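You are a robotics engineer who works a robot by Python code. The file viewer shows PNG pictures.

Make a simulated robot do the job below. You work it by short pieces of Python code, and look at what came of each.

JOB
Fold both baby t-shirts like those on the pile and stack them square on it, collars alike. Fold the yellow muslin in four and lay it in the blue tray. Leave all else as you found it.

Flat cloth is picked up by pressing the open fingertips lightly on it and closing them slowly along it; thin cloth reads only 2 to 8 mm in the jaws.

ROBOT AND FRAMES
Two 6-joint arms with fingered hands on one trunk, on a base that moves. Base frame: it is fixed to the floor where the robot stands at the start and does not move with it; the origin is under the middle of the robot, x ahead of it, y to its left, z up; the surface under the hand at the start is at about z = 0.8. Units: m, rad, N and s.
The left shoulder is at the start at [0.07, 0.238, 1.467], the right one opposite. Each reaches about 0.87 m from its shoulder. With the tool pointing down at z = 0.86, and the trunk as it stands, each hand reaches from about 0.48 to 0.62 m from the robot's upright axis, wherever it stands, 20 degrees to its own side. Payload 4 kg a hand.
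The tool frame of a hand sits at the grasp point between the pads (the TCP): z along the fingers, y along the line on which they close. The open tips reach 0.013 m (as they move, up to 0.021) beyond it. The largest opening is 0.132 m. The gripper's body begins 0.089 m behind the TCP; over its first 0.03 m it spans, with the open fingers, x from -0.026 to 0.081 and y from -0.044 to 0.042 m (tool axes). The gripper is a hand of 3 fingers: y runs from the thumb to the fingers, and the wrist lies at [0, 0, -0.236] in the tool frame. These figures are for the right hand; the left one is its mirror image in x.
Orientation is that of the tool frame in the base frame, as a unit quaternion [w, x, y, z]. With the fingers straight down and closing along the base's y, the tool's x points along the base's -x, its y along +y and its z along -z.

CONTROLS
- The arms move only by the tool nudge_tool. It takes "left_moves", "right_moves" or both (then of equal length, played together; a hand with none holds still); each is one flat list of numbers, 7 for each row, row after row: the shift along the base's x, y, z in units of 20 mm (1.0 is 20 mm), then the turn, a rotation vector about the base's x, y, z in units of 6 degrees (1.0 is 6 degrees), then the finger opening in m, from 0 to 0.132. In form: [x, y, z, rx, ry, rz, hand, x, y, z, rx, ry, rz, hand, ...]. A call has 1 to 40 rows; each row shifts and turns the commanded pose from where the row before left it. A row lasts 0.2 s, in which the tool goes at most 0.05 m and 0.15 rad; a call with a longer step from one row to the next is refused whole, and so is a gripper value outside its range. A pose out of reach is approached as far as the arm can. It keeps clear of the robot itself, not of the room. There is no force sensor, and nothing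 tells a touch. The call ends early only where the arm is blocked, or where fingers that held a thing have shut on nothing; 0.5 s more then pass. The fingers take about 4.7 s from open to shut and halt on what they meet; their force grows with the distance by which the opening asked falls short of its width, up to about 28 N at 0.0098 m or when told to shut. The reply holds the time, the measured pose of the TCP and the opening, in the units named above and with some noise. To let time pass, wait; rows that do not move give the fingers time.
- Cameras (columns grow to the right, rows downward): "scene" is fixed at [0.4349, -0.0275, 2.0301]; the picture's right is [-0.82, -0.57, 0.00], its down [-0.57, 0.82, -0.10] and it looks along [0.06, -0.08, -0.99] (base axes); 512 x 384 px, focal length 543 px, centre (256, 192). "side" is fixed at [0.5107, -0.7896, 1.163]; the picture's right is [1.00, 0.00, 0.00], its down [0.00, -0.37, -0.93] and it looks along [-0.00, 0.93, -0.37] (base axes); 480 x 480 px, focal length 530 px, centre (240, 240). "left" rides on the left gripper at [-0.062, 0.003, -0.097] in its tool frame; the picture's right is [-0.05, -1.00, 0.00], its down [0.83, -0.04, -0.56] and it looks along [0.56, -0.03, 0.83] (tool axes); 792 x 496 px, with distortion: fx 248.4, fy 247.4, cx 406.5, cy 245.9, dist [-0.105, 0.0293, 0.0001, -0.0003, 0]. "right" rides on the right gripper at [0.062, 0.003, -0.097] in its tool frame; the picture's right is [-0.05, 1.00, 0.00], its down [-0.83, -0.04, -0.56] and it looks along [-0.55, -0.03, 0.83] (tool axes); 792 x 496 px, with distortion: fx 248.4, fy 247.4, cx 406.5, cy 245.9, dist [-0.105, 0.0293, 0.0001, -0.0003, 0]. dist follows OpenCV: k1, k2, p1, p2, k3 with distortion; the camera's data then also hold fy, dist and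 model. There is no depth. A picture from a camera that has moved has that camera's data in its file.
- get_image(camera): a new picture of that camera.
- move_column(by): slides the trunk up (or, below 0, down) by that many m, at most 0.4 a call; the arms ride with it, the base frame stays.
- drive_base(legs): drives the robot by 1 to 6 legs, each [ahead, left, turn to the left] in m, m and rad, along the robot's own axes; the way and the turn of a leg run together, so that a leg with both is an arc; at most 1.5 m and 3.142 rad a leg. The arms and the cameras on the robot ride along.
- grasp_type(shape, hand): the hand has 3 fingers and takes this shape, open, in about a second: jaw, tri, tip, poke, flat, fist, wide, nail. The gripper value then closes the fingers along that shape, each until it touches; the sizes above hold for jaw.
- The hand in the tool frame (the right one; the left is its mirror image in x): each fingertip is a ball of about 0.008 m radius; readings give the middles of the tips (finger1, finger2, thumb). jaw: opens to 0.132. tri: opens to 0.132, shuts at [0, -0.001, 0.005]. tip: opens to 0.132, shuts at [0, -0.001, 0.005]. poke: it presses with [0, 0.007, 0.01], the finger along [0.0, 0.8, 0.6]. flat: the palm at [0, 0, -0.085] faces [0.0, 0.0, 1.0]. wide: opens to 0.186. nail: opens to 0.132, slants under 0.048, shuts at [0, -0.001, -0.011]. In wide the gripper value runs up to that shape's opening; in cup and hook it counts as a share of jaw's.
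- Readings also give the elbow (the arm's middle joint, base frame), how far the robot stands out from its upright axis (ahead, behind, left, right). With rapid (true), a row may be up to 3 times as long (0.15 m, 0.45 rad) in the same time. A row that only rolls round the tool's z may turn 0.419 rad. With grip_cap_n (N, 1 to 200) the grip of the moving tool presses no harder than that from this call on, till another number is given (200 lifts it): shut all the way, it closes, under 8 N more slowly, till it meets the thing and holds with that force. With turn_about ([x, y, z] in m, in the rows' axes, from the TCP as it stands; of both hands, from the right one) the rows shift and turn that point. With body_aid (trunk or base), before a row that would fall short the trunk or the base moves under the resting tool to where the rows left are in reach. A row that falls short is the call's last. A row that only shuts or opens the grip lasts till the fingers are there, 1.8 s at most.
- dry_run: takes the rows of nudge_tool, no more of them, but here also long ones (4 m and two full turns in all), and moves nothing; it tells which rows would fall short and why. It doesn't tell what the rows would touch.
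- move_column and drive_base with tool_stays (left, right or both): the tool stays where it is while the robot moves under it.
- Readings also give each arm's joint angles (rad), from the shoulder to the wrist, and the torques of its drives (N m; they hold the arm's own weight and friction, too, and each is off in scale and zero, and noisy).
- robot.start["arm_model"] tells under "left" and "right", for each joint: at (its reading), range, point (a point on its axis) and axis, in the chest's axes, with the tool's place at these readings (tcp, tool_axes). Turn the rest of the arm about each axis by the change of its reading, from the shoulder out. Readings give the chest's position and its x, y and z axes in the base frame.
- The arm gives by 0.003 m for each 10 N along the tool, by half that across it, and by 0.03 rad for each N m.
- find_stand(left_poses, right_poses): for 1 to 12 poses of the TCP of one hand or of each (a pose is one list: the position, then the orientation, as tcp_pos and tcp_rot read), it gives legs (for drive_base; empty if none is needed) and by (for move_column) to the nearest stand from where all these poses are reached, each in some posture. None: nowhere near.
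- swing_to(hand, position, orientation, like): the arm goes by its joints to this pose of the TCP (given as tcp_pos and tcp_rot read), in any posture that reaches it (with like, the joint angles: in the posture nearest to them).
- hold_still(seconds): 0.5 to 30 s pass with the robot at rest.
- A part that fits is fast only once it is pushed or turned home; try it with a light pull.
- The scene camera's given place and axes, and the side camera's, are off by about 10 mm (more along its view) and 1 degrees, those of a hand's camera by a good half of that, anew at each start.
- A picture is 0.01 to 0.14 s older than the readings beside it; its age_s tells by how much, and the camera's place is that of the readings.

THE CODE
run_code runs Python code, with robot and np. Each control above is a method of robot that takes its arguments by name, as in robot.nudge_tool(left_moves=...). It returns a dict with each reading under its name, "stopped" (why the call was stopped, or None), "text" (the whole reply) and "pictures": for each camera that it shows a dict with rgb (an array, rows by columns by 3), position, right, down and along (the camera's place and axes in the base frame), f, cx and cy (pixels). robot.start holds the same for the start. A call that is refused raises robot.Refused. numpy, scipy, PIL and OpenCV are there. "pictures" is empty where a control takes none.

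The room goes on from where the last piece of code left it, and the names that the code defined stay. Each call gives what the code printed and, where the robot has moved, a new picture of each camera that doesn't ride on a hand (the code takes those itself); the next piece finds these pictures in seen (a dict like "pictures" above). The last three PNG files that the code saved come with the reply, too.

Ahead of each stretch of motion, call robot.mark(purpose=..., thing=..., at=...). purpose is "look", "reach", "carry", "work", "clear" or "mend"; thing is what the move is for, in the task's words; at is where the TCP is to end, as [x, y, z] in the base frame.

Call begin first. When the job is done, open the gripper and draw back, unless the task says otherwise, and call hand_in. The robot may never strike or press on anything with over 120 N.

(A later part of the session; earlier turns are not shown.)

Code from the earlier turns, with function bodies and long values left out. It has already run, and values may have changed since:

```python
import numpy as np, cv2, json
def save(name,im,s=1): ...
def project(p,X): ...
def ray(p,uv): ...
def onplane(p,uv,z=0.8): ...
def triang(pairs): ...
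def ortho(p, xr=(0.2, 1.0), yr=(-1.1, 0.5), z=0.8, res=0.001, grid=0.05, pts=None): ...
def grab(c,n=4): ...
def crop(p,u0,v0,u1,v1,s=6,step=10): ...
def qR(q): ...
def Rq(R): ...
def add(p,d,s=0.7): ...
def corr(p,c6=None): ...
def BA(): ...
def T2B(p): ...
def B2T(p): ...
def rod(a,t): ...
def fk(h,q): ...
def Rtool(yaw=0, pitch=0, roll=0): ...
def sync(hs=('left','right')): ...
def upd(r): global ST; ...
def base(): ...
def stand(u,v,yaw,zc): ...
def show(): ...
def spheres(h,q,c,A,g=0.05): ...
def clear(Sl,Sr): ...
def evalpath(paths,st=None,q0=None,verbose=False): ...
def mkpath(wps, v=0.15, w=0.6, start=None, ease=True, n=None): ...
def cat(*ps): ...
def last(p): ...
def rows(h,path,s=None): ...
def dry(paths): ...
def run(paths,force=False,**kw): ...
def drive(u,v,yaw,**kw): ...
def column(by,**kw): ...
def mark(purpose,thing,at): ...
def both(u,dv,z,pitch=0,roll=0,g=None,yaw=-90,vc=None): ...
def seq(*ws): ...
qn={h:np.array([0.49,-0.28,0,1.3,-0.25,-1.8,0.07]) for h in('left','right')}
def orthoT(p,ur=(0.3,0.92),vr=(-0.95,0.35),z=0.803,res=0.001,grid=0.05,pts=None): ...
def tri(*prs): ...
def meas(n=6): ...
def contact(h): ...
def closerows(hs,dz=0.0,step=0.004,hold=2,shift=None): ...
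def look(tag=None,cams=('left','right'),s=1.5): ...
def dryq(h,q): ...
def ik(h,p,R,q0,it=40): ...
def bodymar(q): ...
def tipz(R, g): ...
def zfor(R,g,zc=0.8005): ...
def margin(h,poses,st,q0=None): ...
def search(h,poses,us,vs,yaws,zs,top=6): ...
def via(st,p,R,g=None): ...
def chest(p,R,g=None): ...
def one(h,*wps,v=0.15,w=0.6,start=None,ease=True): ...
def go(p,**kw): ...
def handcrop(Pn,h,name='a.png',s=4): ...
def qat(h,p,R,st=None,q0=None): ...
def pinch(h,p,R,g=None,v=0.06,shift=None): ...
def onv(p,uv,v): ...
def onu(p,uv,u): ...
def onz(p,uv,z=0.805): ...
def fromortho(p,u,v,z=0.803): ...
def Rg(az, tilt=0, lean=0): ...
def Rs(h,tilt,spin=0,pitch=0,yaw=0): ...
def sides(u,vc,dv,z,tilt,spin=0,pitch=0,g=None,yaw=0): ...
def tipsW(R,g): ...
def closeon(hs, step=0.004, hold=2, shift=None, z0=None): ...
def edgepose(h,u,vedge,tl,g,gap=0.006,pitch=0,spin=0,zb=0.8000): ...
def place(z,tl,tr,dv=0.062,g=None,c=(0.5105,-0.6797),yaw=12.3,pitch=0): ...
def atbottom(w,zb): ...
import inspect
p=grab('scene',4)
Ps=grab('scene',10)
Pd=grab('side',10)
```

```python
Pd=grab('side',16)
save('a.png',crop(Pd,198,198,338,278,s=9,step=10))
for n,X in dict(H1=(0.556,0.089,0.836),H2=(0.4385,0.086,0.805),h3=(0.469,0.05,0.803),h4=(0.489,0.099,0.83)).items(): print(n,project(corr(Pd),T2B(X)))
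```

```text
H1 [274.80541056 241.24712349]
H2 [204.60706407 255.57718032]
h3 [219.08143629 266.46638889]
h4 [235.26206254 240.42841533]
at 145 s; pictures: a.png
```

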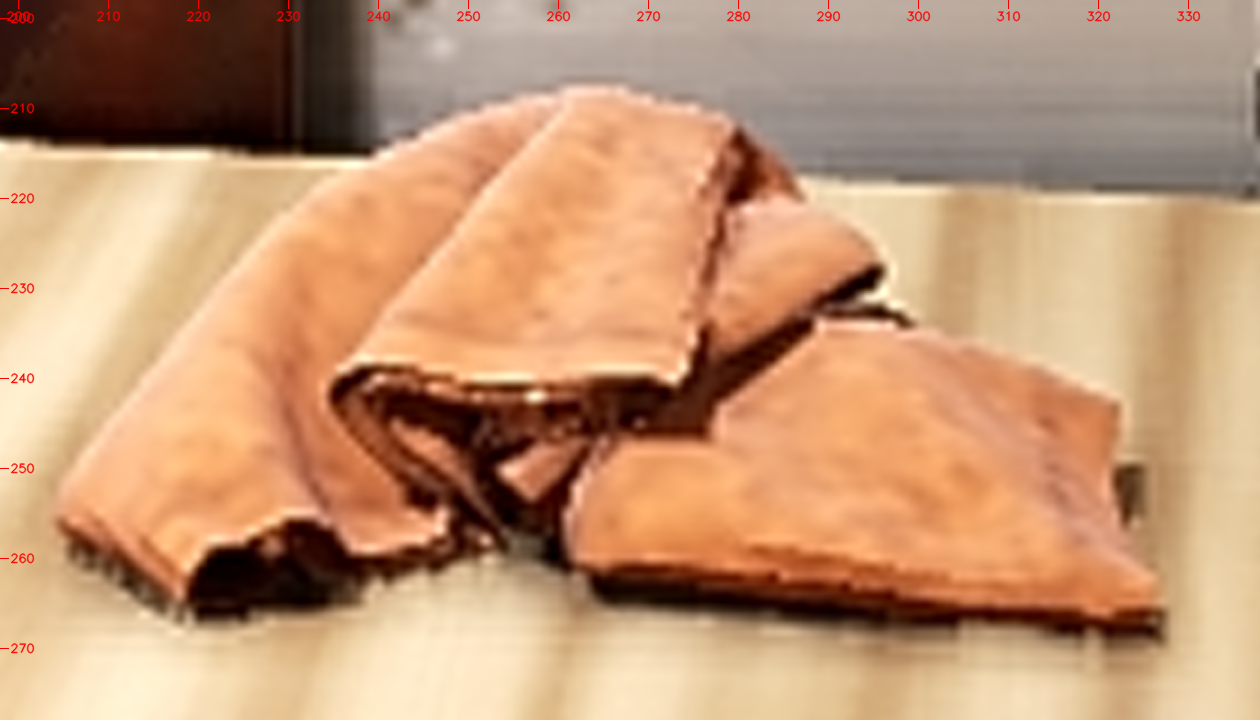

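```python
print(qn)
for zc in (1.35,1.42,1.49):
  for ub in (-0.08,0.0,0.08):
    st=stand(ub,-0.245,0,zc)
    print('zc',zc,'ub',ub,
      'L1',qat('left',(0.545,0.10,0.838),Rg(-90,-35),st,qn['left'])[1:],
      'L3',[qat('left',(ub+x,-0.14,1.14),Rtool(-90,20,-25),st,qn['left'])[1:] for x in (0.45,0.52,0.6)],
      'R3',[qat('right',(ub+x,-0.16,0.88),Rtool(-90,0,65),st,qn['right'])[1:] for x in (0.45,0.52,0.6)])
```

```text
{'left': array([ 0.49, -0.28,  0.  ,  1.3 , -0.25, -1.8 ,  0.07]), 'right': array([ 0.49, -0.28,  0.  ,  1.3 , -0.25, -1.8 ,  0.07])}
zc 1.35 ub -0.08 L1 (0.0015, 0.15) L3 [(0.1426, -0.12), (0.0739, 0.0), (0.0051, 0.0)] R3 [(0.0, -0.16), (0.0, -0.03), (0.017, 0.12)]
zc 1.35 ub 0.0 L1 (0.0, 0.13) L3 [(0.1426, -0.12), (0.0739, 0.0), (0.0051, 0.0)] R3 [(0.0, -0.16), (0.0, -0.03), (0.017, 0.12)]
zc 1.35 ub 0.08 L1 (0.0, 0.03) L3 [(0.1426, -0.12), (0.0739, 0.0), (0.0051, 0.0)] R3 [(0.0, -0.16), (0.0, -0.03), (0.017, 0.12)]
zc 1.42 ub -0.08 L1 (0.0418, 0.0) L3 [(0.0351, -0.2), (0.0, -0.04), (0.0, 0.09)] R3 [(0.0001, -0.08), (0.0003, 0.1), (0.059, 0.13)]
zc 1.42 ub 0.0 L1 (0.0001, 0.17) L3 [(0.0351, -0.2), (0.0, -0.04), (0.0, 0.09)] R3 [(0.0001, -0.08), (0.0003, 0.1), (0.059, 0.13)]
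zc 1.42 ub 0.08 L1 (0.0, 0.05) L3 [(0.0351, -0.2), (0.0, -0.04), (0.0, 0.09)] R3 [(0.0001, -0.08), (0.0003, 0.1), (0.059, 0.13)]
zc 1.49 ub -0.08 L1 (0.0745, 0.22) L3 [(0.0, -0.21), (0.0, -0.06), (0.0001, 0.07)] R3 [(0.0072, 0.02), (0.0479, 0.06), (0.1013, 0.01)]
zc 1.49 ub 0.0 L1 (0.0256, 0.0) L3 [(0.0, -0.21), (0.0, -0.06), (0.0001, 0.07)] R3 [(0.0072, 0.02), (0.0479, 0.06), (0.1013, 0.01)]
zc 1.49 ub 0.08 L1 (0.0002, 0.1) L3 [(0.0, -0.21), (0.0, -0.06), (0.0001, 0.07)] R3 [(0.0072, 0.02), (0.0479, 0.06), (0.1013, 0.01)]
at 145 s; pictures: none, as the robot has not moved
```

```python
mark('reach','orange baby t-shirt',(0.547,0.10,0.838))
column(0.07); r=drive(0.02,-0.245,0); print(r['stopped']); show()
Pn=look()
# pre-grasp plan
Rpre=Rg(-90,-35); pg=np.array([0.547,0.098,0.838])
pl=mkpath({'left':[(pg-Rpre[:,2]*0.075,Rpre,0.04)],'right':[((0.55,-0.36,0.93),Rtool(-90,0,50),0.04)]},v=0.2,w=0.7)
print(len(pl['left']),evalpath(pl)); print(dry(pl))
```

```text
None
t 149.4 chest [ 0.026 -0.233  1.421] yaw -0.3 travel [-0.867, 0.073] out [0.71, 0.25, 0.3, 0.3]
left [ 0.5678 -0.1695  1.0107] err [0. 0. 0.] rot err 0.000 w 0.0399 tips [[-0.0124, 0.0279, 0.0053], [0.012, 0.0274, 0.0037], [-0.0001, -0.0292, 0.0032]] 
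   q [0.248, -0.12, 0.0, 1.67, 0.48, -1.611, 2.08] tau [10.07, -2.3, -0.18, 4.92, 0.65, 0.23, 0.04]
right [ 0.6342 -0.3256  1.011 ] err [0. 0. 0.] rot err 0.000 w 0.0397 tips [[0.0119, 0.0279, 0.005], [-0.0117, 0.0282, 0.0049], [-0.0001, -0.0292, 0.0041]] 
   q [0.792, -0.194, 0.0, 0.937, 0.072, -1.789, 1.325] tau [17.04, -2.96, -0.4, 6.26, 0.1, -0.09, 0.12]
21 ({'err': np.float64(0.5388), 'marL': np.float64(-0.3), 'marR': np.float64(0.11), 'dq': np.float64(0.13), 'arms': np.float64(0.101), 'wall': np.float64(0.152), 'table': np.float64(0.138)}, {'left': array([ 0.3642739 , -0.17559184,  0.        ,  1.15864665, -0.77490172,
       -1.57734744,  3.00197   ]), 'right': array([ 0.38974758,  0.13867532,  0.        ,  1.08958135,  1.00003881,
       -1.56688063, -0.11178832])})
left hand would fall short: row 6, 7, 8, 9, 10, 11, 12, 13, 14, 15, 16, 17, 18, 19, 20, 21 (row 6: the arm would meet the robot's body; short by 0.006 m and 0.052 rad; another posture of the arm reaches the last pose; with body_aid the robot looks for a place from which the rows are in reach)
left fingertips at the last pose, as now bent (base frame): [[0.535, -0.028, 0.879], [0.559, -0.031, 0.879], [0.552, 0.016, 0.912]]
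right fingertips at the last pose, as now bent (base frame): [[0.532, -0.415, 0.937], [0.53, -0.43, 0.918], [0.475, -0.416, 0.928]]
at 149 s; pictures: scene, side, a.png
```

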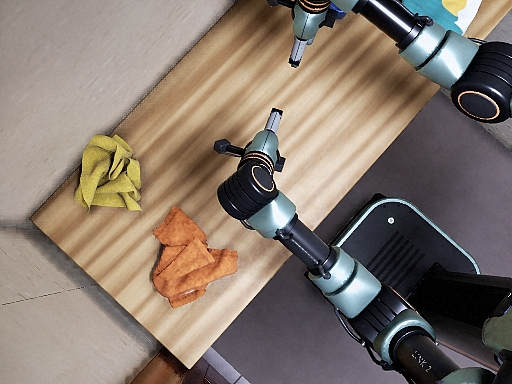

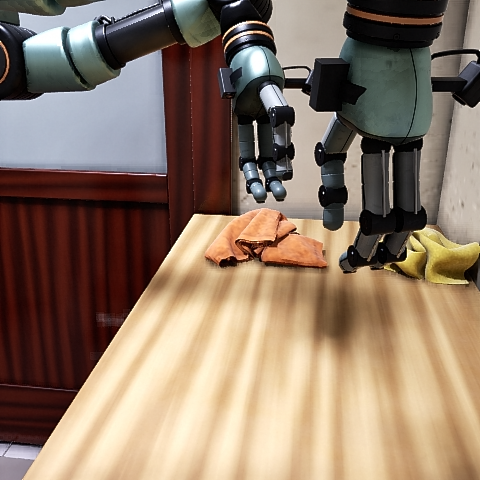

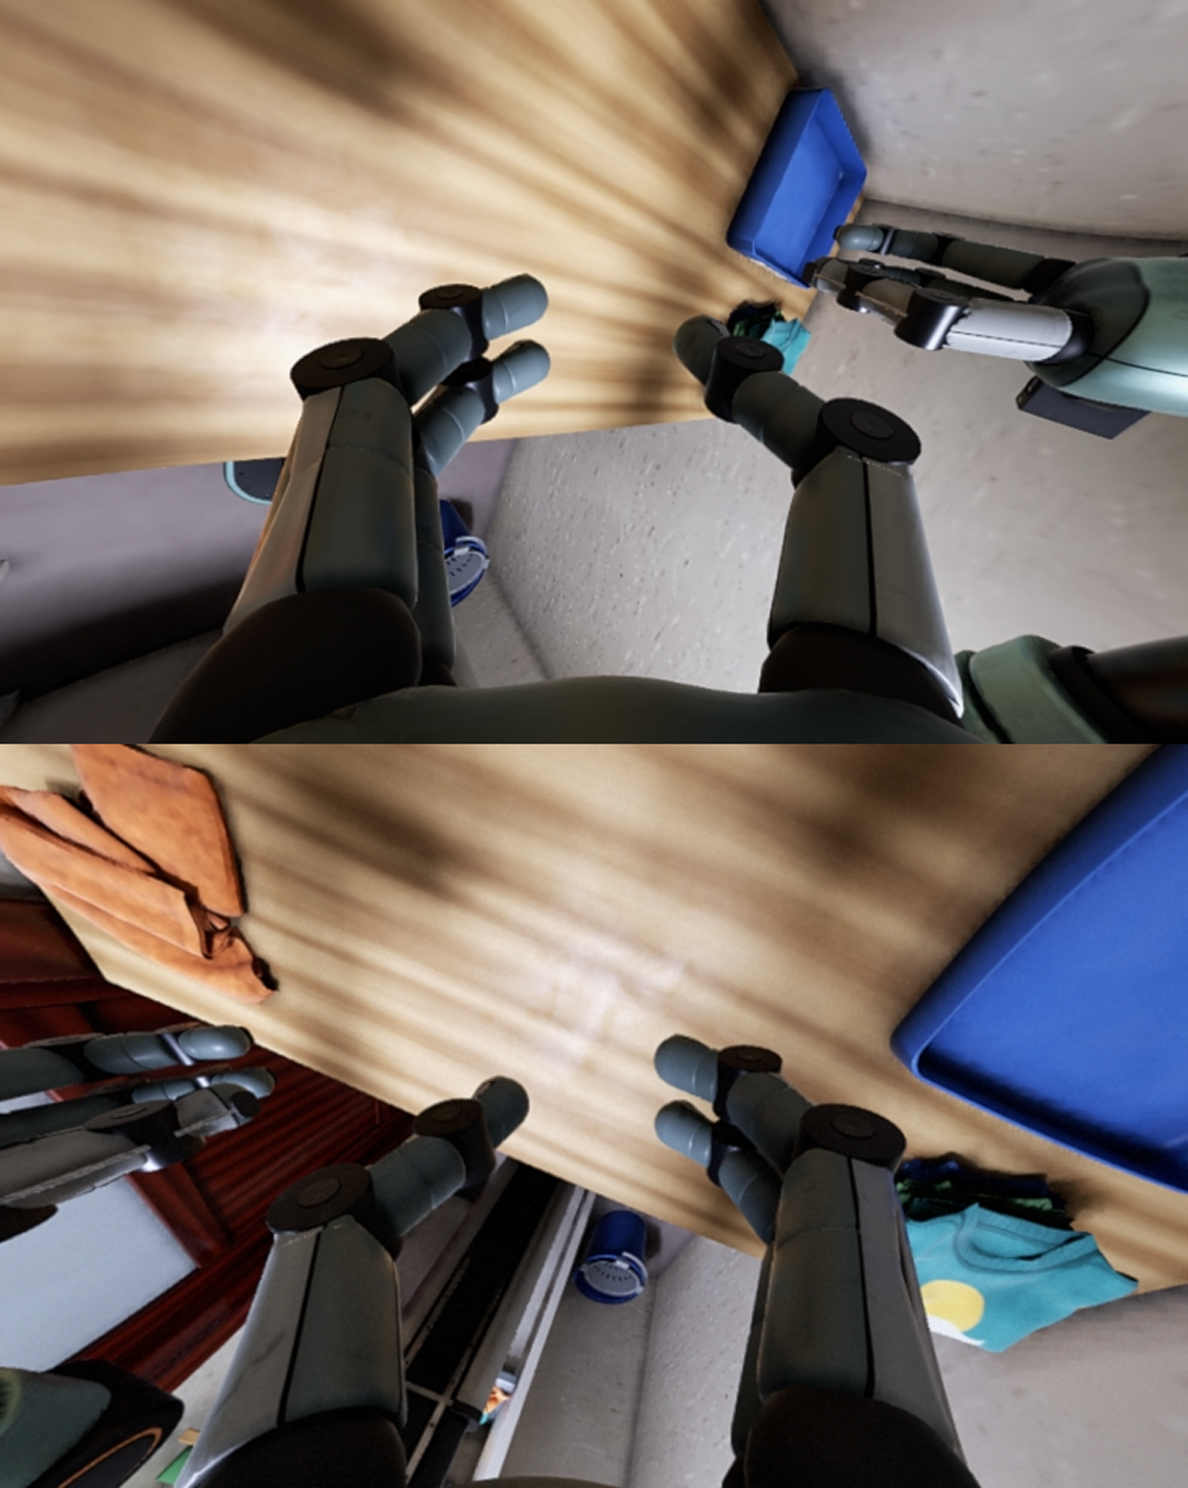

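```python
pl=one('left',((0.555,-0.04,0.95),Rg(0,0,0),0.04),(pg-Rpre[:,2]*0.07,Rpre,0.04),v=0.2,w=0.72)
print(len(pl['left']),evalpath(pl)); t=dry(pl); print(t)
if t.startswith('every'):
    run(pl); show()
    Pn=look(); save('a.png',Pn['left']['rgb'],2)
```

```text
27 ({'err': np.float64(0.0), 'marL': np.float64(0.0), 'marR': np.float64(1.0), 'dq': np.float64(0.15), 'arms': np.float64(0.098), 'wall': np.float64(0.15), 'table': np.float64(0.133)}, {'left': array([ 0.36821669, -0.16799316,  0.        ,  1.14022573, -0.7673273 ,
       -1.56663023, -1.47677615]), 'right': array([ 0.792, -0.194,  0.   ,  0.937,  0.072, -1.789,  1.325])})
every row is in reach
left fingertips at the last pose, as now bent (base frame): [[0.535, -0.026, 0.876], [0.559, -0.028, 0.876], [0.552, 0.019, 0.909]]
rows 27 {'err': np.float64(0.0), 'marL': np.float64(0.0), 'marR': np.float64(1.0), 'dq': np.float64(0.15), 'arms': np.float64(0.098), 'wall': np.float64(0.15), 'table': np.float64(0.133)}
t 155.1 chest [ 0.026 -0.234  1.421] yaw -0.3 travel [-0.867, 0.073] out [0.71, 0.25, 0.33, 0.3]
left [0.5466 0.0568 0.8952] err [-0.4 -1.1 -0.1] rot err 0.007 w 0.0399 tips [[-0.0124, 0.0279, 0.0053], [0.012, 0.0274, 0.0037], [-0.0001, -0.0292, 0.0032]] 
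   q [0.356, -0.169, 0.0, 1.162, -0.766, -1.571, -1.489] tau [10.99, -2.74, -0.13, 4.41, -0.8, 0.02, 0.1]
right [ 0.634  -0.3266  1.011 ] err [-0.3 -1.   0. ] rot err 0.002 w 0.0397 tips [[0.0119, 0.0279, 0.005], [-0.0117, 0.0282, 0.0049], [-0.0001, -0.0292, 0.0041]] 
   q [0.791, -0.194, 0.0, 0.939, 0.072, -1.789, 1.325] tau [17.48, -2.65, -0.37, 5.8, 0.18, 0.0, 0.09]
at 155 s; pictures: scene, side, a.png
```

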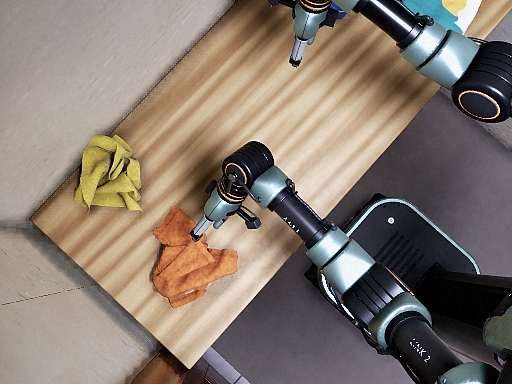

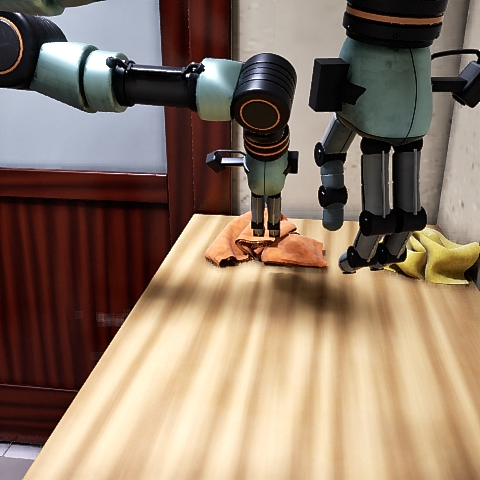

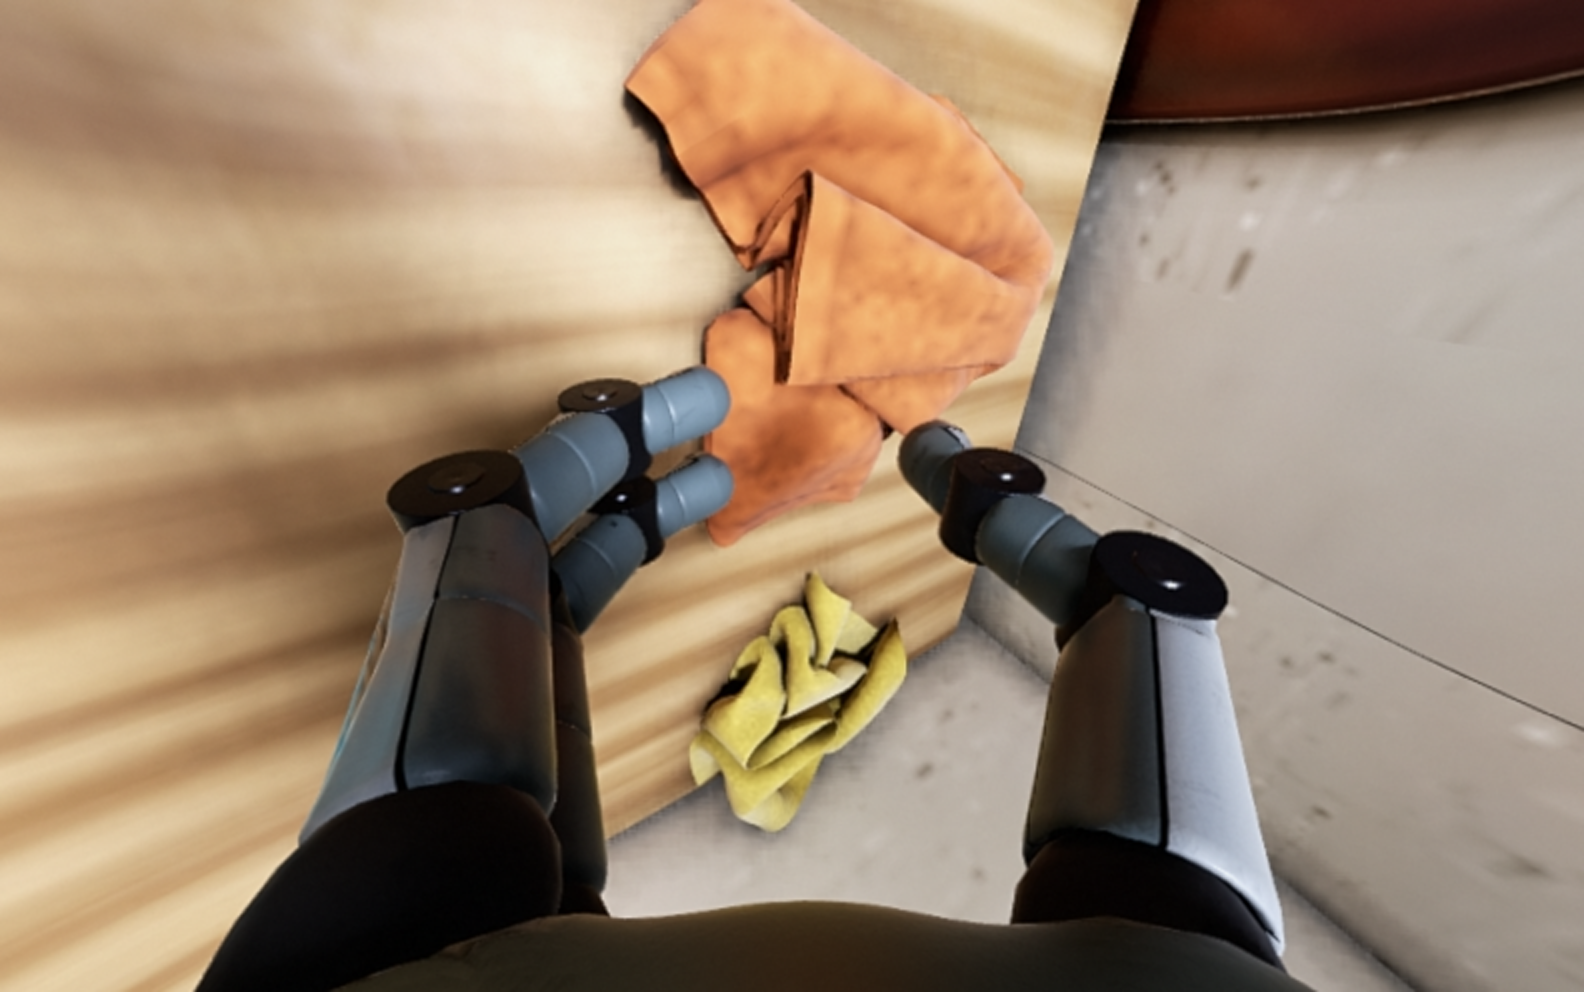

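```python
PL1=grab('left',6); PO=dict(Pn)
save('a.png',crop(PL1,330,70,470,230,s=7,step=10))
print(tri((PL1,(394,191)),(Pd,(274,241))), tri((PL1,(405,86)),(Pd,(235,240))))
print(tri((PL1,(313,42)),(Pd,(219,266))))
```

```text
(array([0.5542, 0.0861, 0.8371]), array([0.0007, 0.0007])) (array([0.489 , 0.0948, 0.8324]), array([0.0002, 0.0002]))
(array([0.4684, 0.0506, 0.8036]), array([0.0003, 0.0003]))
at 155 s; pictures: a.png
```

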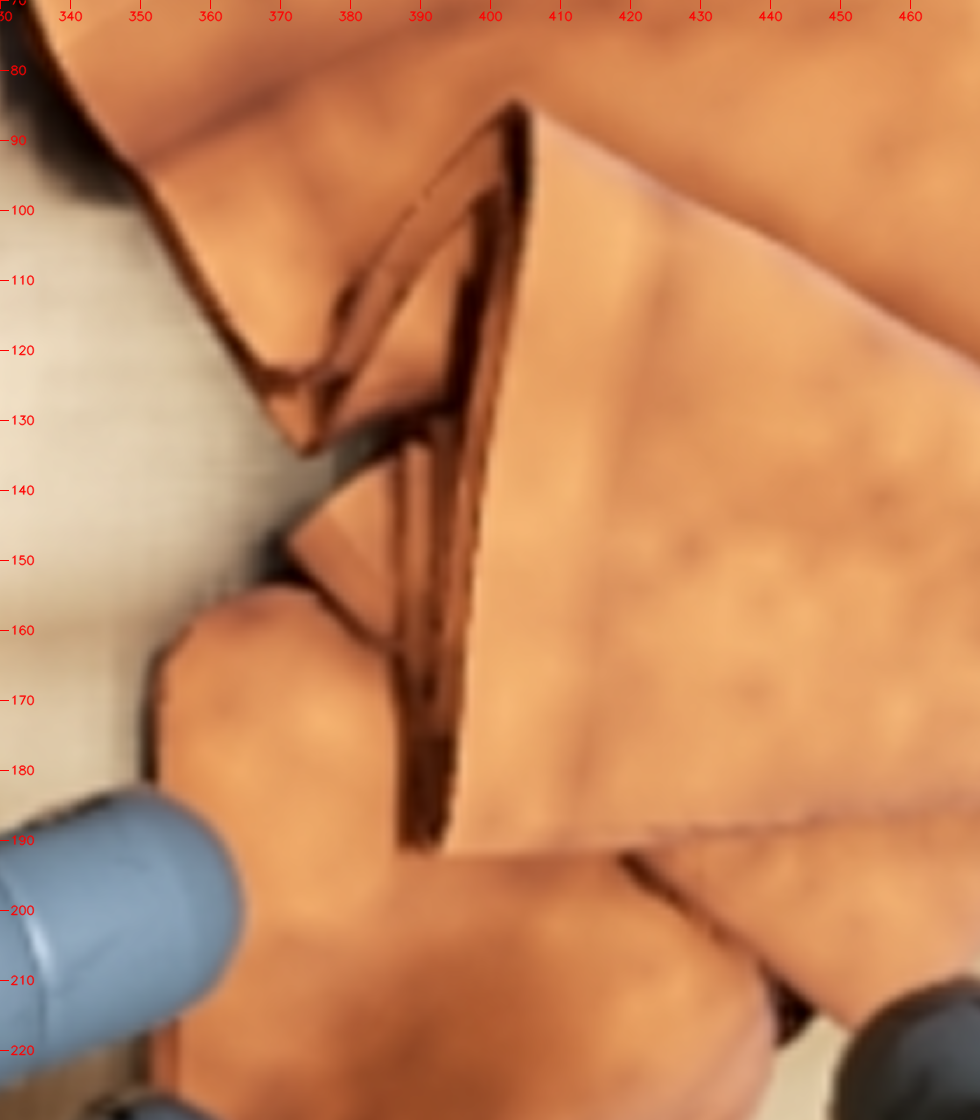

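```python
PL1=grab('left',16); PR1=grab('right',16)
def enh(im,g=0.6): return (255*(im/255.)**g).astype(np.uint8)
save('a.png',enh(crop(PL1,360,110,430,205,s=12,step=10),0.7))
c=project(corr(PR1),T2B([0.535,0.088,0.83])); print(c)
save('b.png',enh(crop(PR1,int(c[0])-50,int(c[1])-50,int(c[0])+50,int(c[1])+50,s=10,step=10),0.7))
save('c.png',enh(crop(Pd,228,225,298,268,s=16,step=5),0.6))
for uv in[(250,245),(253,245),(256,245)]: print(uv,tri((PL1,(389,133)),(Pd,uv)))
print(tri((PL1,(371,147)),(Pd,(257,254))))
```

```text
[131.06882647 112.02462415]
(250, 245) (array([0.5158, 0.086 , 0.8286]), array([0.0006, 0.0006]))
(253, 245) (array([0.5184, 0.0878, 0.8272]), array([0.0018, 0.0018]))
(256, 245) (array([0.521 , 0.0895, 0.8259]), array([0.0042, 0.0042]))
(array([0.5275, 0.0799, 0.8153]), array([0.0002, 0.0002]))
at 155 s; pictures: a.png, b.png, c.png
```

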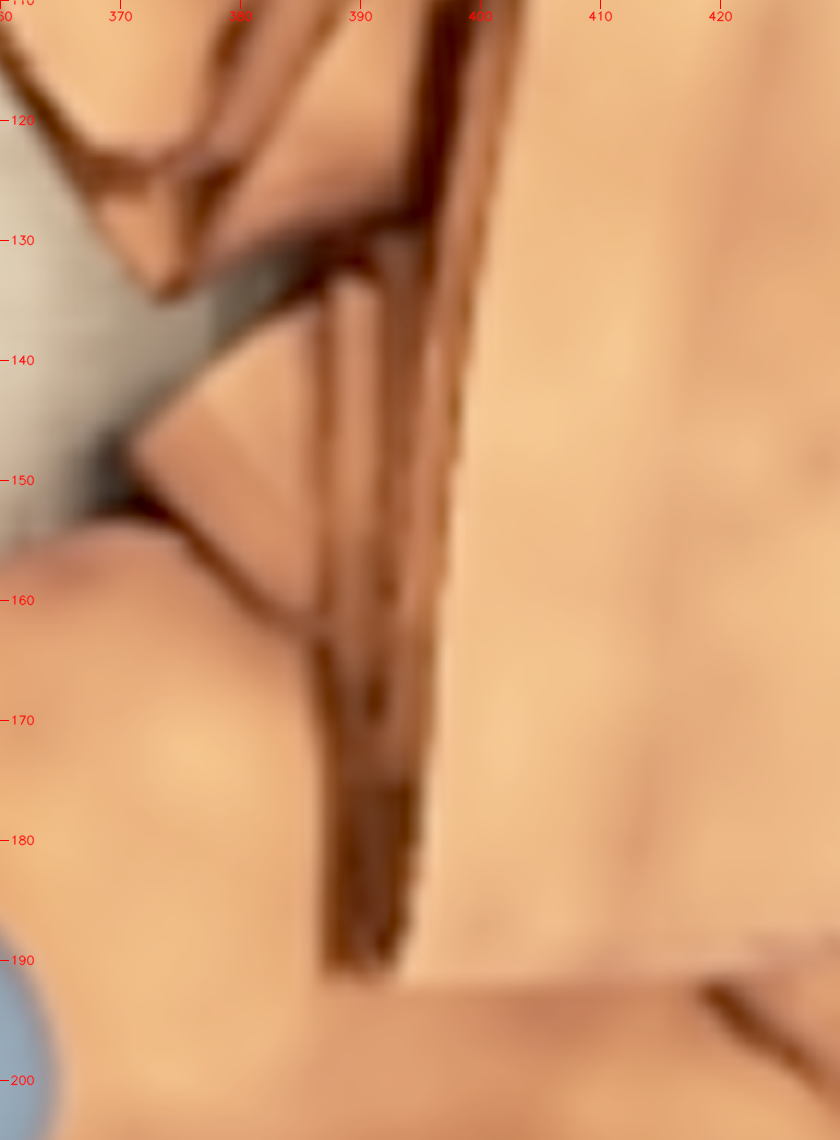

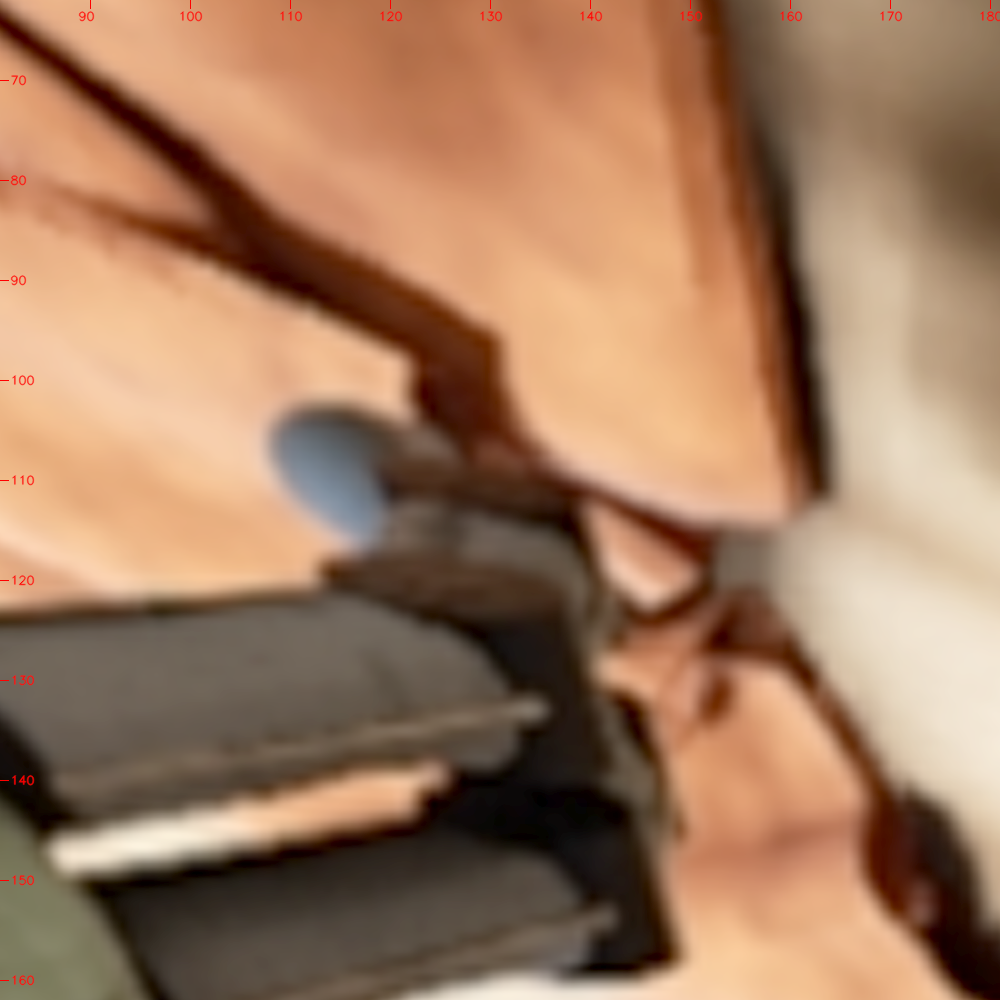

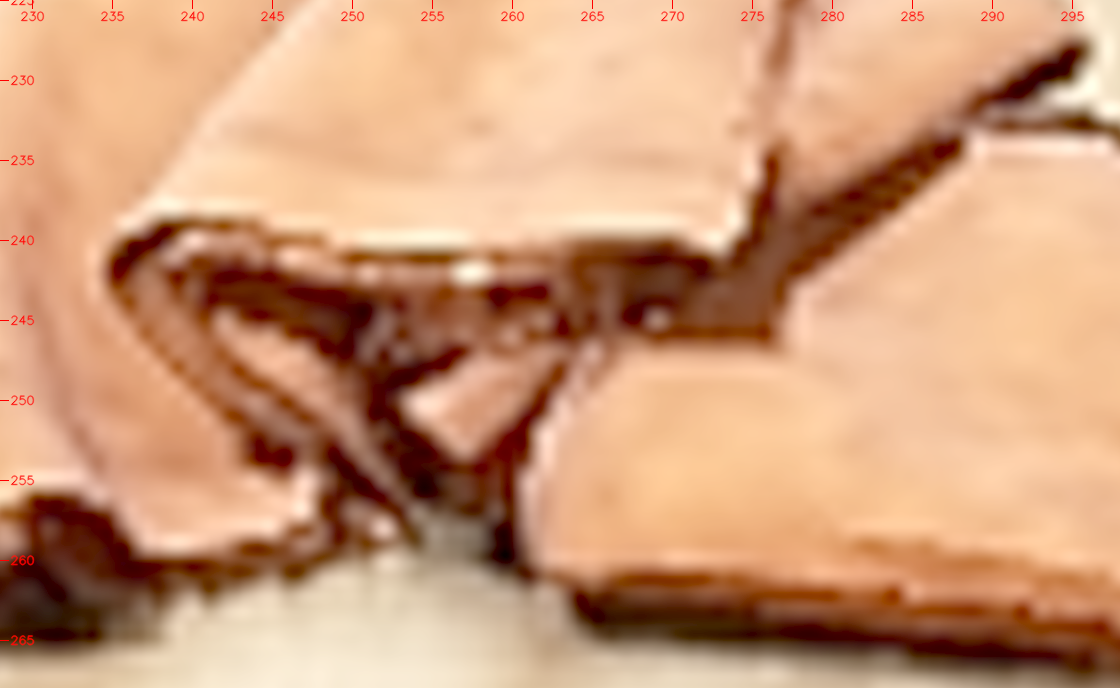

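```python
save('a.png',enh(crop(PL1,295,0,435,145,s=7,step=10),1.3))
save('b.png',enh(crop(Pd,200,235,260,272,s=18,step=5),0.6))
c=project(corr(PR1),T2B([0.47,0.06,0.81])); print(c)
save('c.png',enh(crop(PR1,int(c[0])-40,int(c[1])-45,int(c[0])+30,int(c[1])+35,s=12,step=10),0.7))
print(tri((PL1,(374,134)),(Pd,(254,259))),tri((PL1,(372,123)),(Pd,(247,255))),tri((PL1,(350,95)),(Pd,(236,259))),tri((PL1,(335,70)),(Pd,(230,256))))
```

```text
[174.94500276 160.46916976]
(array([0.5216, 0.0898, 0.8016]), array([0.0004, 0.0004])) (array([0.5115, 0.0826, 0.8118]), array([0.0007, 0.0007])) (array([0.4946, 0.0687, 0.8095]), array([0.0004, 0.0004])) (array([0.4841, 0.0566, 0.8195]), array([0.0019, 0.0019]))
at 155 s; pictures: a.png, b.png, c.png
```

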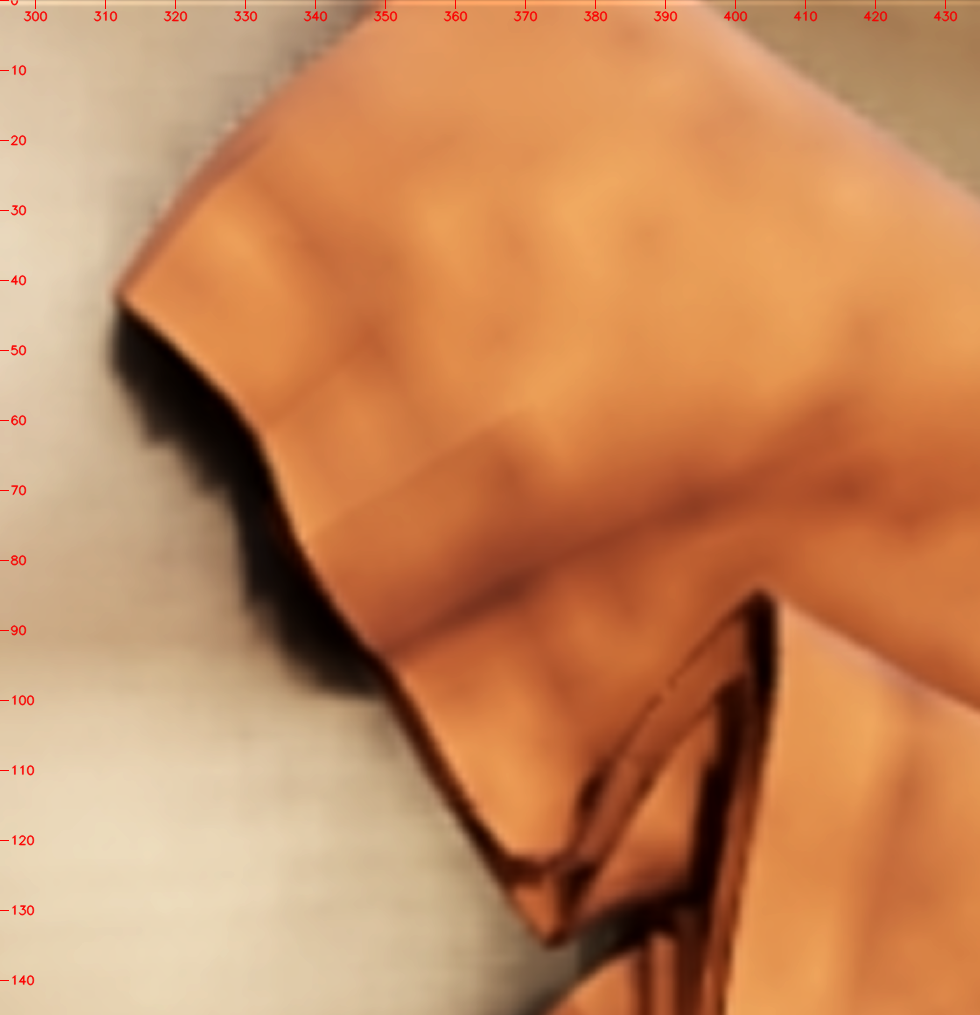

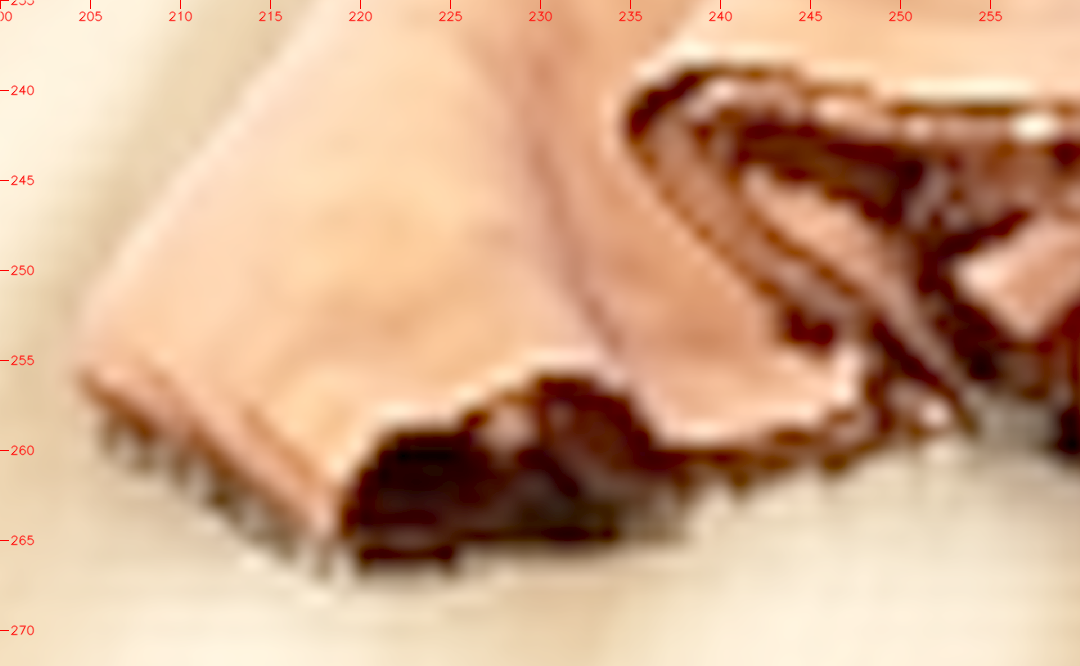

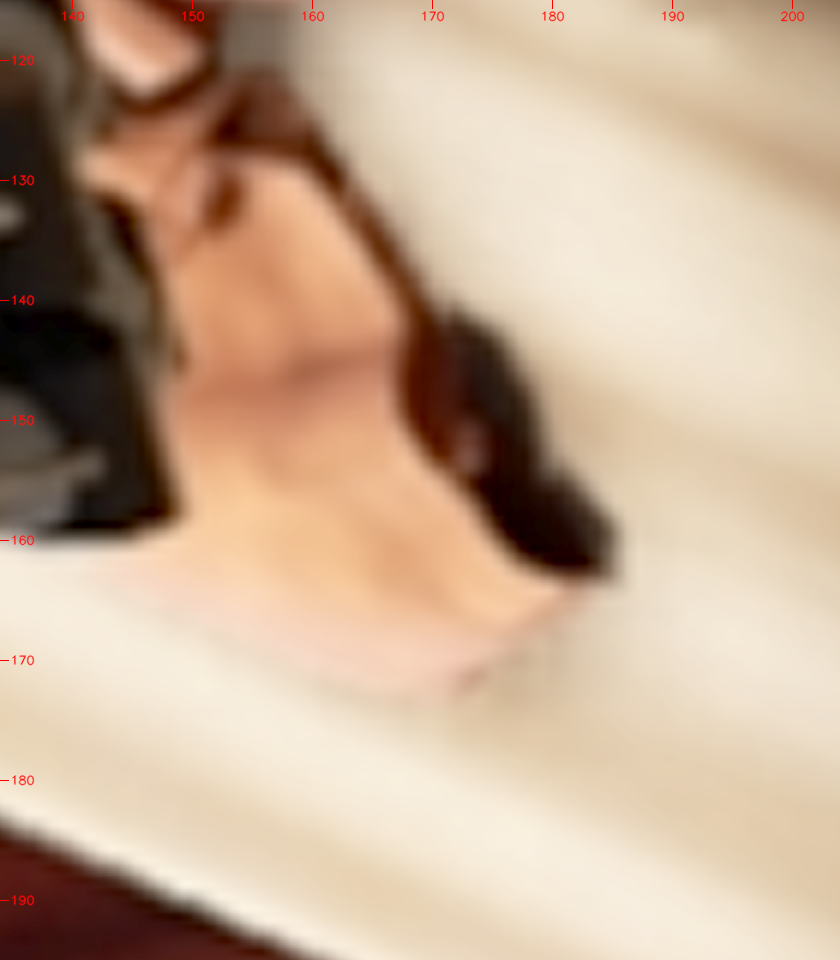

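```python
H2=np.array([0.4684,0.0506,0.8036])
for az,tl in[(-50,-25),(-50,-40),(-70,-30),(-70,-40),(-90,-35)]:
    R=Rg(az,tl); p=H2+[0,0.012,0.016]; out=[]
    for yaw in(0,10,20,30):
        for u in(-0.06,-0.02,0.026):
            for v in(-0.234,-0.18,-0.13,-0.08):
                m=margin('right',[(p-R[:,2]*0.06,R),(p,R),(p+[0.03,0,0.15],R)],stand(u,v,yaw,1.42))
                out.append((round(m,2),u,v,yaw))
    out.sort(reverse=True); print(az,tl,[tuple(float(x) for x in o) for o in out[:9]])
```

```text
-50 -25 [(0.2, -0.06, -0.08, 30.0), (0.13, -0.02, -0.08, 30.0), (0.1, -0.02, -0.13, 30.0), (0.07, -0.02, -0.18, 30.0), (0.07, -0.06, -0.13, 30.0), (0.03, 0.026, -0.08, 30.0), (0.01, -0.02, -0.08, 20.0), (-0.01, 0.026, -0.13, 30.0), (-0.06, 0.026, -0.18, 30.0)]
-50 -40 [(0.21, -0.02, -0.08, 30.0), (0.16, 0.026, -0.08, 30.0), (0.12, 0.026, -0.13, 30.0), (0.07, 0.026, -0.18, 30.0), (0.07, -0.02, -0.13, 30.0), (0.04, 0.026, -0.08, 20.0), (-0.04, 0.026, -0.13, 20.0), (-0.16, -0.02, -0.18, 30.0), (-0.26, 0.026, -0.18, 20.0)]
-70 -30 [(0.2, -0.06, -0.08, 30.0), (0.16, -0.06, -0.13, 30.0), (0.13, -0.02, -0.08, 30.0), (0.12, -0.06, -0.18, 30.0), (0.09, -0.06, -0.08, 20.0), (0.07, -0.02, -0.13, 30.0), (0.03, 0.026, -0.08, 30.0), (0.03, -0.02, -0.18, 30.0), (-0.0, -0.02, -0.08, 20.0)]
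-70 -40 [(0.27, -0.06, -0.08, 30.0), (0.23, -0.06, -0.13, 30.0), (0.2, -0.02, -0.08, 30.0), (0.14, -0.02, -0.13, 30.0), (0.1, 0.026, -0.08, 30.0), (0.1, -0.02, -0.18, 30.0), (0.08, -0.02, -0.08, 20.0), (0.04, 0.026, -0.13, 30.0), (0.04, -0.06, -0.08, 20.0)]
-90 -35 [(0.16, -0.06, -0.08, 30.0), (0.1, -0.06, -0.13, 30.0), (0.08, -0.02, -0.08, 30.0), (0.06, -0.06, -0.18, 30.0), (0.04, -0.06, -0.08, 20.0), (0.01, -0.02, -0.13, 30.0), (0.01, -0.06, -0.234, 30.0), (-0.02, 0.026, -0.08, 30.0), (-0.03, -0.06, -0.13, 20.0)]
at 155 s; pictures: none, as the robot has not moved
```

```python
S2=stand(-0.03,-0.16,30,1.421); c2,A2=S2
def at(S,p,R,g=None): 
    c,A=S; return (np.array([c[0],c[1],0])+A@np.array(p,float),A@R,g)
R2=Rg(-65,-35); p2=H2+[0,0.012,0.016]
for pl_,Rl in [((0.45,0.14,0.93),Rtool(-90,10,-15)),((0.48,0.12,0.95),Rtool(-90,15,-20)),((0.42,0.16,0.92),Rtool(-90,10,-10)),((0.48,0.14,0.95),Rtool(-90,25,-20)),((0.46,0.1,0.92),Rtool(-90,10,-30))]:
    L=at(S2,pl_,Rl,0.06)
    ql=qat('left',L[0],L[1],S2,qn['left'])
    ev=evalpath({'left':[L]*3,'right':[(p2-R2[:,2]*0.06,R2,0.04),(p2,R2,0.03),at(S2,(0.55,-0.09,1.13),Rtool(-90,20,25),0)]},S2,qn)
    print(pl_,np.round(L[0],3),ql,{k:float(v) for k,v in ev[0].items()})
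print(qat('right',p2,R2,S2,qn['right']),qat('right',p2-R2[:,2]*0.06,R2,S2,qn['right']))
```

```text
(0.45, 0.14, 0.93) [0.293 0.188 0.93 ] (array([-0.  , -0.14,  0.  ,  1.83,  0.12, -1.65,  0.03]), 0.0, -0.09) {'err': 0.0002, 'marL': -0.09, 'marR': -0.04, 'dq': 1.24, 'arms': 0.177, 'wall': 0.038, 'table': 0.057}
(0.48, 0.12, 0.95) [0.329 0.186 0.95 ] (array([ 0.03, -0.15,  0.  ,  1.82,  0.19, -1.59,  0.06]), 0.0, -0.09) {'err': 0.0002, 'marL': -0.09, 'marR': -0.04, 'dq': 1.24, 'arms': 0.165, 'wall': 0.035, 'table': 0.057}
(0.42, 0.16, 0.92) [0.257 0.19  0.92 ] (array([-0.1 , -0.16,  0.  ,  1.91,  0.02, -1.64, -0.01]), 0.0, -0.13) {'err': 0.0002, 'marL': -0.13, 'marR': -0.04, 'dq': 1.24, 'arms': 0.201, 'wall': 0.053, 'table': 0.057}
(0.48, 0.14, 0.95) [0.319 0.203 0.95 ] (array([-0.09, -0.1 ,  0.  ,  1.92,  0.23, -1.38,  0.05]), 0.0, -0.08) {'err': 0.0002, 'marL': -0.08, 'marR': -0.04, 'dq': 1.24, 'arms': 0.188, 'wall': 0.041, 'table': 0.057}
(0.46, 0.1, 0.92) [0.321 0.158 0.92 ] (array([ 0.02, -0.07,  0.  ,  1.71,  0.45, -1.54,  0.07]), 0.0, -0.01) {'err': 0.0002, 'marL': -0.01, 'marR': -0.04, 'dq': 1.24, 'arms': 0.137, 'wall': 0.02, 'table': 0.057}
(array([ 0.49, -0.08,  0.  ,  0.7 ,  0.58, -1.18,  1.47]), 0.0001, 0.13) (array([ 0.39, -0.02,  0.  ,  1.04,  0.6 , -1.4 ,  1.57]), 0.0002, 0.15)
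at 155 s; pictures: none, as the robot has not moved
```

```python
res=[]
for az,tl in[(-65,-35),(-75,-42),(-60,-45)]:
  R2=Rg(az,tl)
  for yaw in(24,28,32,36,40):
    for u in(-0.07,-0.04,-0.01):
        for v in(-0.28,-0.24,-0.2,-0.16):
            S=stand(u,v,yaw,1.421)
            m=margin('right',[(p2-R2[:,2]*0.06,R2),(p2,R2)],S)
            if m<0.0: continue
            L=at(S,(0.48,0.11,0.92),Rtool(-90,10,-25),0.06)
            ev=evalpath({'left':[L],'right':[(p2,R2,0.03)]},S,qn)[0]
            res.append((float(ev['wall']),round(float(m),2),float(ev['marL']),float(ev['arms']),az,tl,u,v,yaw))
res.sort(reverse=True)
for r_ in res[:20]: print(r_)
```

```text
(0.111, 0.07, -0.01, 0.116, -75, -42, -0.01, -0.28, 36)
(0.096, 0.13, -0.01, 0.148, -75, -42, -0.01, -0.28, 40)
(0.096, 0.07, -0.01, 0.144, -65, -35, -0.01, -0.28, 40)
(0.087, 0.06, -0.01, 0.1, -75, -42, -0.01, -0.24, 32)
(0.087, 0.01, -0.01, 0.062, -75, -42, -0.01, -0.2, 24)
(0.071, 0.17, -0.01, 0.157, -75, -42, -0.04, -0.24, 36)
(0.071, 0.12, -0.01, 0.129, -65, -35, -0.01, -0.24, 36)
(0.071, 0.1, -0.01, 0.133, -75, -42, -0.01, -0.24, 36)
(0.066, 0.05, -0.01, 0.087, -65, -35, -0.01, -0.2, 28)
(0.066, 0.04, -0.01, 0.091, -75, -42, -0.01, -0.2, 28)
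(0.066, 0.0, -0.01, 0.111, -75, -42, -0.04, -0.2, 28)
(0.056, 0.2, -0.01, 0.191, -75, -42, -0.04, -0.24, 40)
(0.056, 0.18, -0.01, 0.187, -65, -35, -0.04, -0.24, 40)
(0.056, 0.15, -0.01, 0.163, -65, -35, -0.01, -0.24, 40)
(0.056, 0.13, -0.01, 0.168, -75, -42, -0.01, -0.24, 40)
(0.056, 0.07, -0.01, 0.167, -60, -45, -0.01, -0.24, 40)
(0.056, 0.05, -0.01, 0.216, -75, -42, -0.07, -0.24, 40)
(0.047, 0.15, -0.01, 0.144, -75, -42, -0.04, -0.2, 32)
(0.047, 0.11, -0.01, 0.102, -75, -42, -0.04, -0.16, 24)
(0.047, 0.09, -0.01, 0.119, -65, -35, -0.01, -0.2, 32)
at 155 s; pictures: none, as the robot has not moved
```

```python
S2=stand(-0.01,-0.245,37,1.421)
for az,tl,ln in[(-60,-18,0),(-60,-18,10),(-65,-20,5),(-70,-22,0),(-60,-24,8),(-70,-18,5)]:
    R2=Rg(az,tl,ln); pp=np.array([0.472,0.062,zfor(R2,0.022)])
    print(az,tl,ln,qat('right',pp,R2,S2,qn['right']),qat('right',pp-R2[:,2]*0.06,R2,S2,qn['right'])[1:])
for x,y,z,pi_,ro in[(0.55,-0.09,1.13,20,25),(0.56,-0.06,1.13,15,35),(0.58,-0.05,1.13,15,30),(0.55,-0.08,1.12,10,35),(0.58,-0.08,1.15,20,30)]:
    W=at(S2,(x,y,z),Rtool(-90,pi_,ro)); print(x,y,z,pi_,ro,np.round(W[0],3),qat('right',W[0],W[1],S2,qn['right']))
```

```text
-60 -18 0 (array([ 0.66, -0.2 ,  0.  ,  0.51,  0.17, -1.1 ,  1.74]), 0.0001, 0.07) (0.0, 0.03)
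-60 -18 10 (array([ 0.43, -0.23,  0.  ,  0.86,  0.08, -1.08,  1.71]), 0.0, -0.04) (0.0, -0.08)
-65 -20 5 (array([ 0.49, -0.21,  0.  ,  0.78,  0.14, -1.1 ,  1.79]), 0.0, 0.0) (0.0, -0.04)
-70 -22 0 (array([ 0.54, -0.19,  0.  ,  0.7 ,  0.22, -1.11,  1.87]), 0.0001, 0.04) (0.0, 0.01)
-60 -24 8 (array([ 0.46, -0.18,  0.  ,  0.82,  0.25, -1.08,  1.63]), 0.0, 0.02) (0.0, -0.0)
-70 -18 5 (array([ 0.47, -0.23,  0.  ,  0.81,  0.06, -1.09,  1.92]), 0.0001, -0.03) (0.0, -0.07)
0.55 -0.09 1.13 20 25 [0.486 0.016 1.13 ] (array([ 0.39, -0.22,  0.  ,  1.91,  0.2 , -1.91,  0.23]), 0.0, -0.04)
0.56 -0.06 1.13 15 35 [0.476 0.046 1.13 ] (array([ 0.44, -0.16,  0.  ,  1.78,  0.45, -1.87,  0.34]), 0.0, 0.03)
0.58 -0.05 1.13 15 30 [0.486 0.066 1.13 ] (array([ 0.51, -0.23,  0.  ,  1.69,  0.29, -1.87,  0.29]), 0.0, -0.01)
0.55 -0.08 1.12 10 35 [0.48  0.024 1.12 ] (array([ 0.46, -0.08,  0.  ,  1.74,  0.56, -1.92,  0.35]), 0.0, 0.09)
0.58 -0.08 1.15 20 30 [0.504 0.042 1.15 ] (array([ 0.49, -0.17,  0.  ,  1.8 ,  0.34, -1.87,  0.32]), 0.0, 0.04)
at 155 s; pictures: none, as the robot has not moved
```

```python
R2=Rg(-62,-22,0); pp=np.array([0.472,0.062,zfor(R2,0.024)])
L=at(S2,(0.48,0.11,0.93),Rtool(-90,10,-25),0.06)
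pa=mkpath({'left':[via(S2,*L)],'right':[via(S2,pp-R2[:,2]*0.06,R2,0.024)]},v=0.2,w=0.72)
print(len(pa['left']),evalpath(pa)[0]); t=dry(pa); print(t)
if t.startswith('every'):
    mark('reach','orange baby t-shirt (free hem corner)',pp)
    run(pa); r=drive(-0.01,-0.245,37); print(r['stopped']); show()
    Pn=look(); save('a.png',Pn['right']['rgb'],2)
```

```text
15 {'err': np.float64(0.0002), 'marL': np.float64(-0.02), 'marR': np.float64(0.05), 'dq': np.float64(0.12), 'arms': np.float64(0.139), 'wall': np.float64(0.149), 'table': np.float64(0.122)}
every row is in reach
left fingertips at the last pose, as now bent (base frame): [[0.513, -0.199, 0.933], [0.516, -0.178, 0.923], [0.458, -0.185, 0.92]]
right fingertips at the last pose, as now bent (base frame): [[0.551, -0.399, 0.859], [0.528, -0.392, 0.859], [0.554, -0.345, 0.881]]
rows 15 {'err': np.float64(0.0002), 'marL': np.float64(-0.02), 'marR': np.float64(0.05), 'dq': np.float64(0.12), 'arms': np.float64(0.139), 'wall': np.float64(0.149), 'table': np.float64(0.122)}
None
t 160.6 chest [-0.009 -0.242  1.421] yaw 37.0 travel [-0.867, 0.073] out [0.64, 0.27, 0.3, 0.3]
left [0.308  0.1337 0.9286] err [0. 0. 0.] rot err 0.000 w 0.0592 tips [[-0.0119, 0.0364, 0.005], [0.0126, 0.0371, 0.0058], [-0.0004, -0.0391, 0.0043]] 
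   q [0.079, -0.096, 0.0, 1.7, 0.335, -1.592, 0.073] tau [8.26, -3.12, -0.35, 4.69, 0.36, 0.09, 0.02]
right [0.4808 0.0415 0.8738] err [0. 0. 0.] rot err 0.000 w 0.0252 tips [[0.0118, 0.0202, 0.0058], [-0.0119, 0.0209, 0.0045], [0.0003, -0.0211, 0.004]] 
   q [0.469, -0.161, 0.0, 1.004, 0.232, -1.401, 1.763] tau [13.25, -2.42, -0.26, 6.56, 0.47, -0.01, 0.04]
at 161 s; pictures: scene, side, a.png
```

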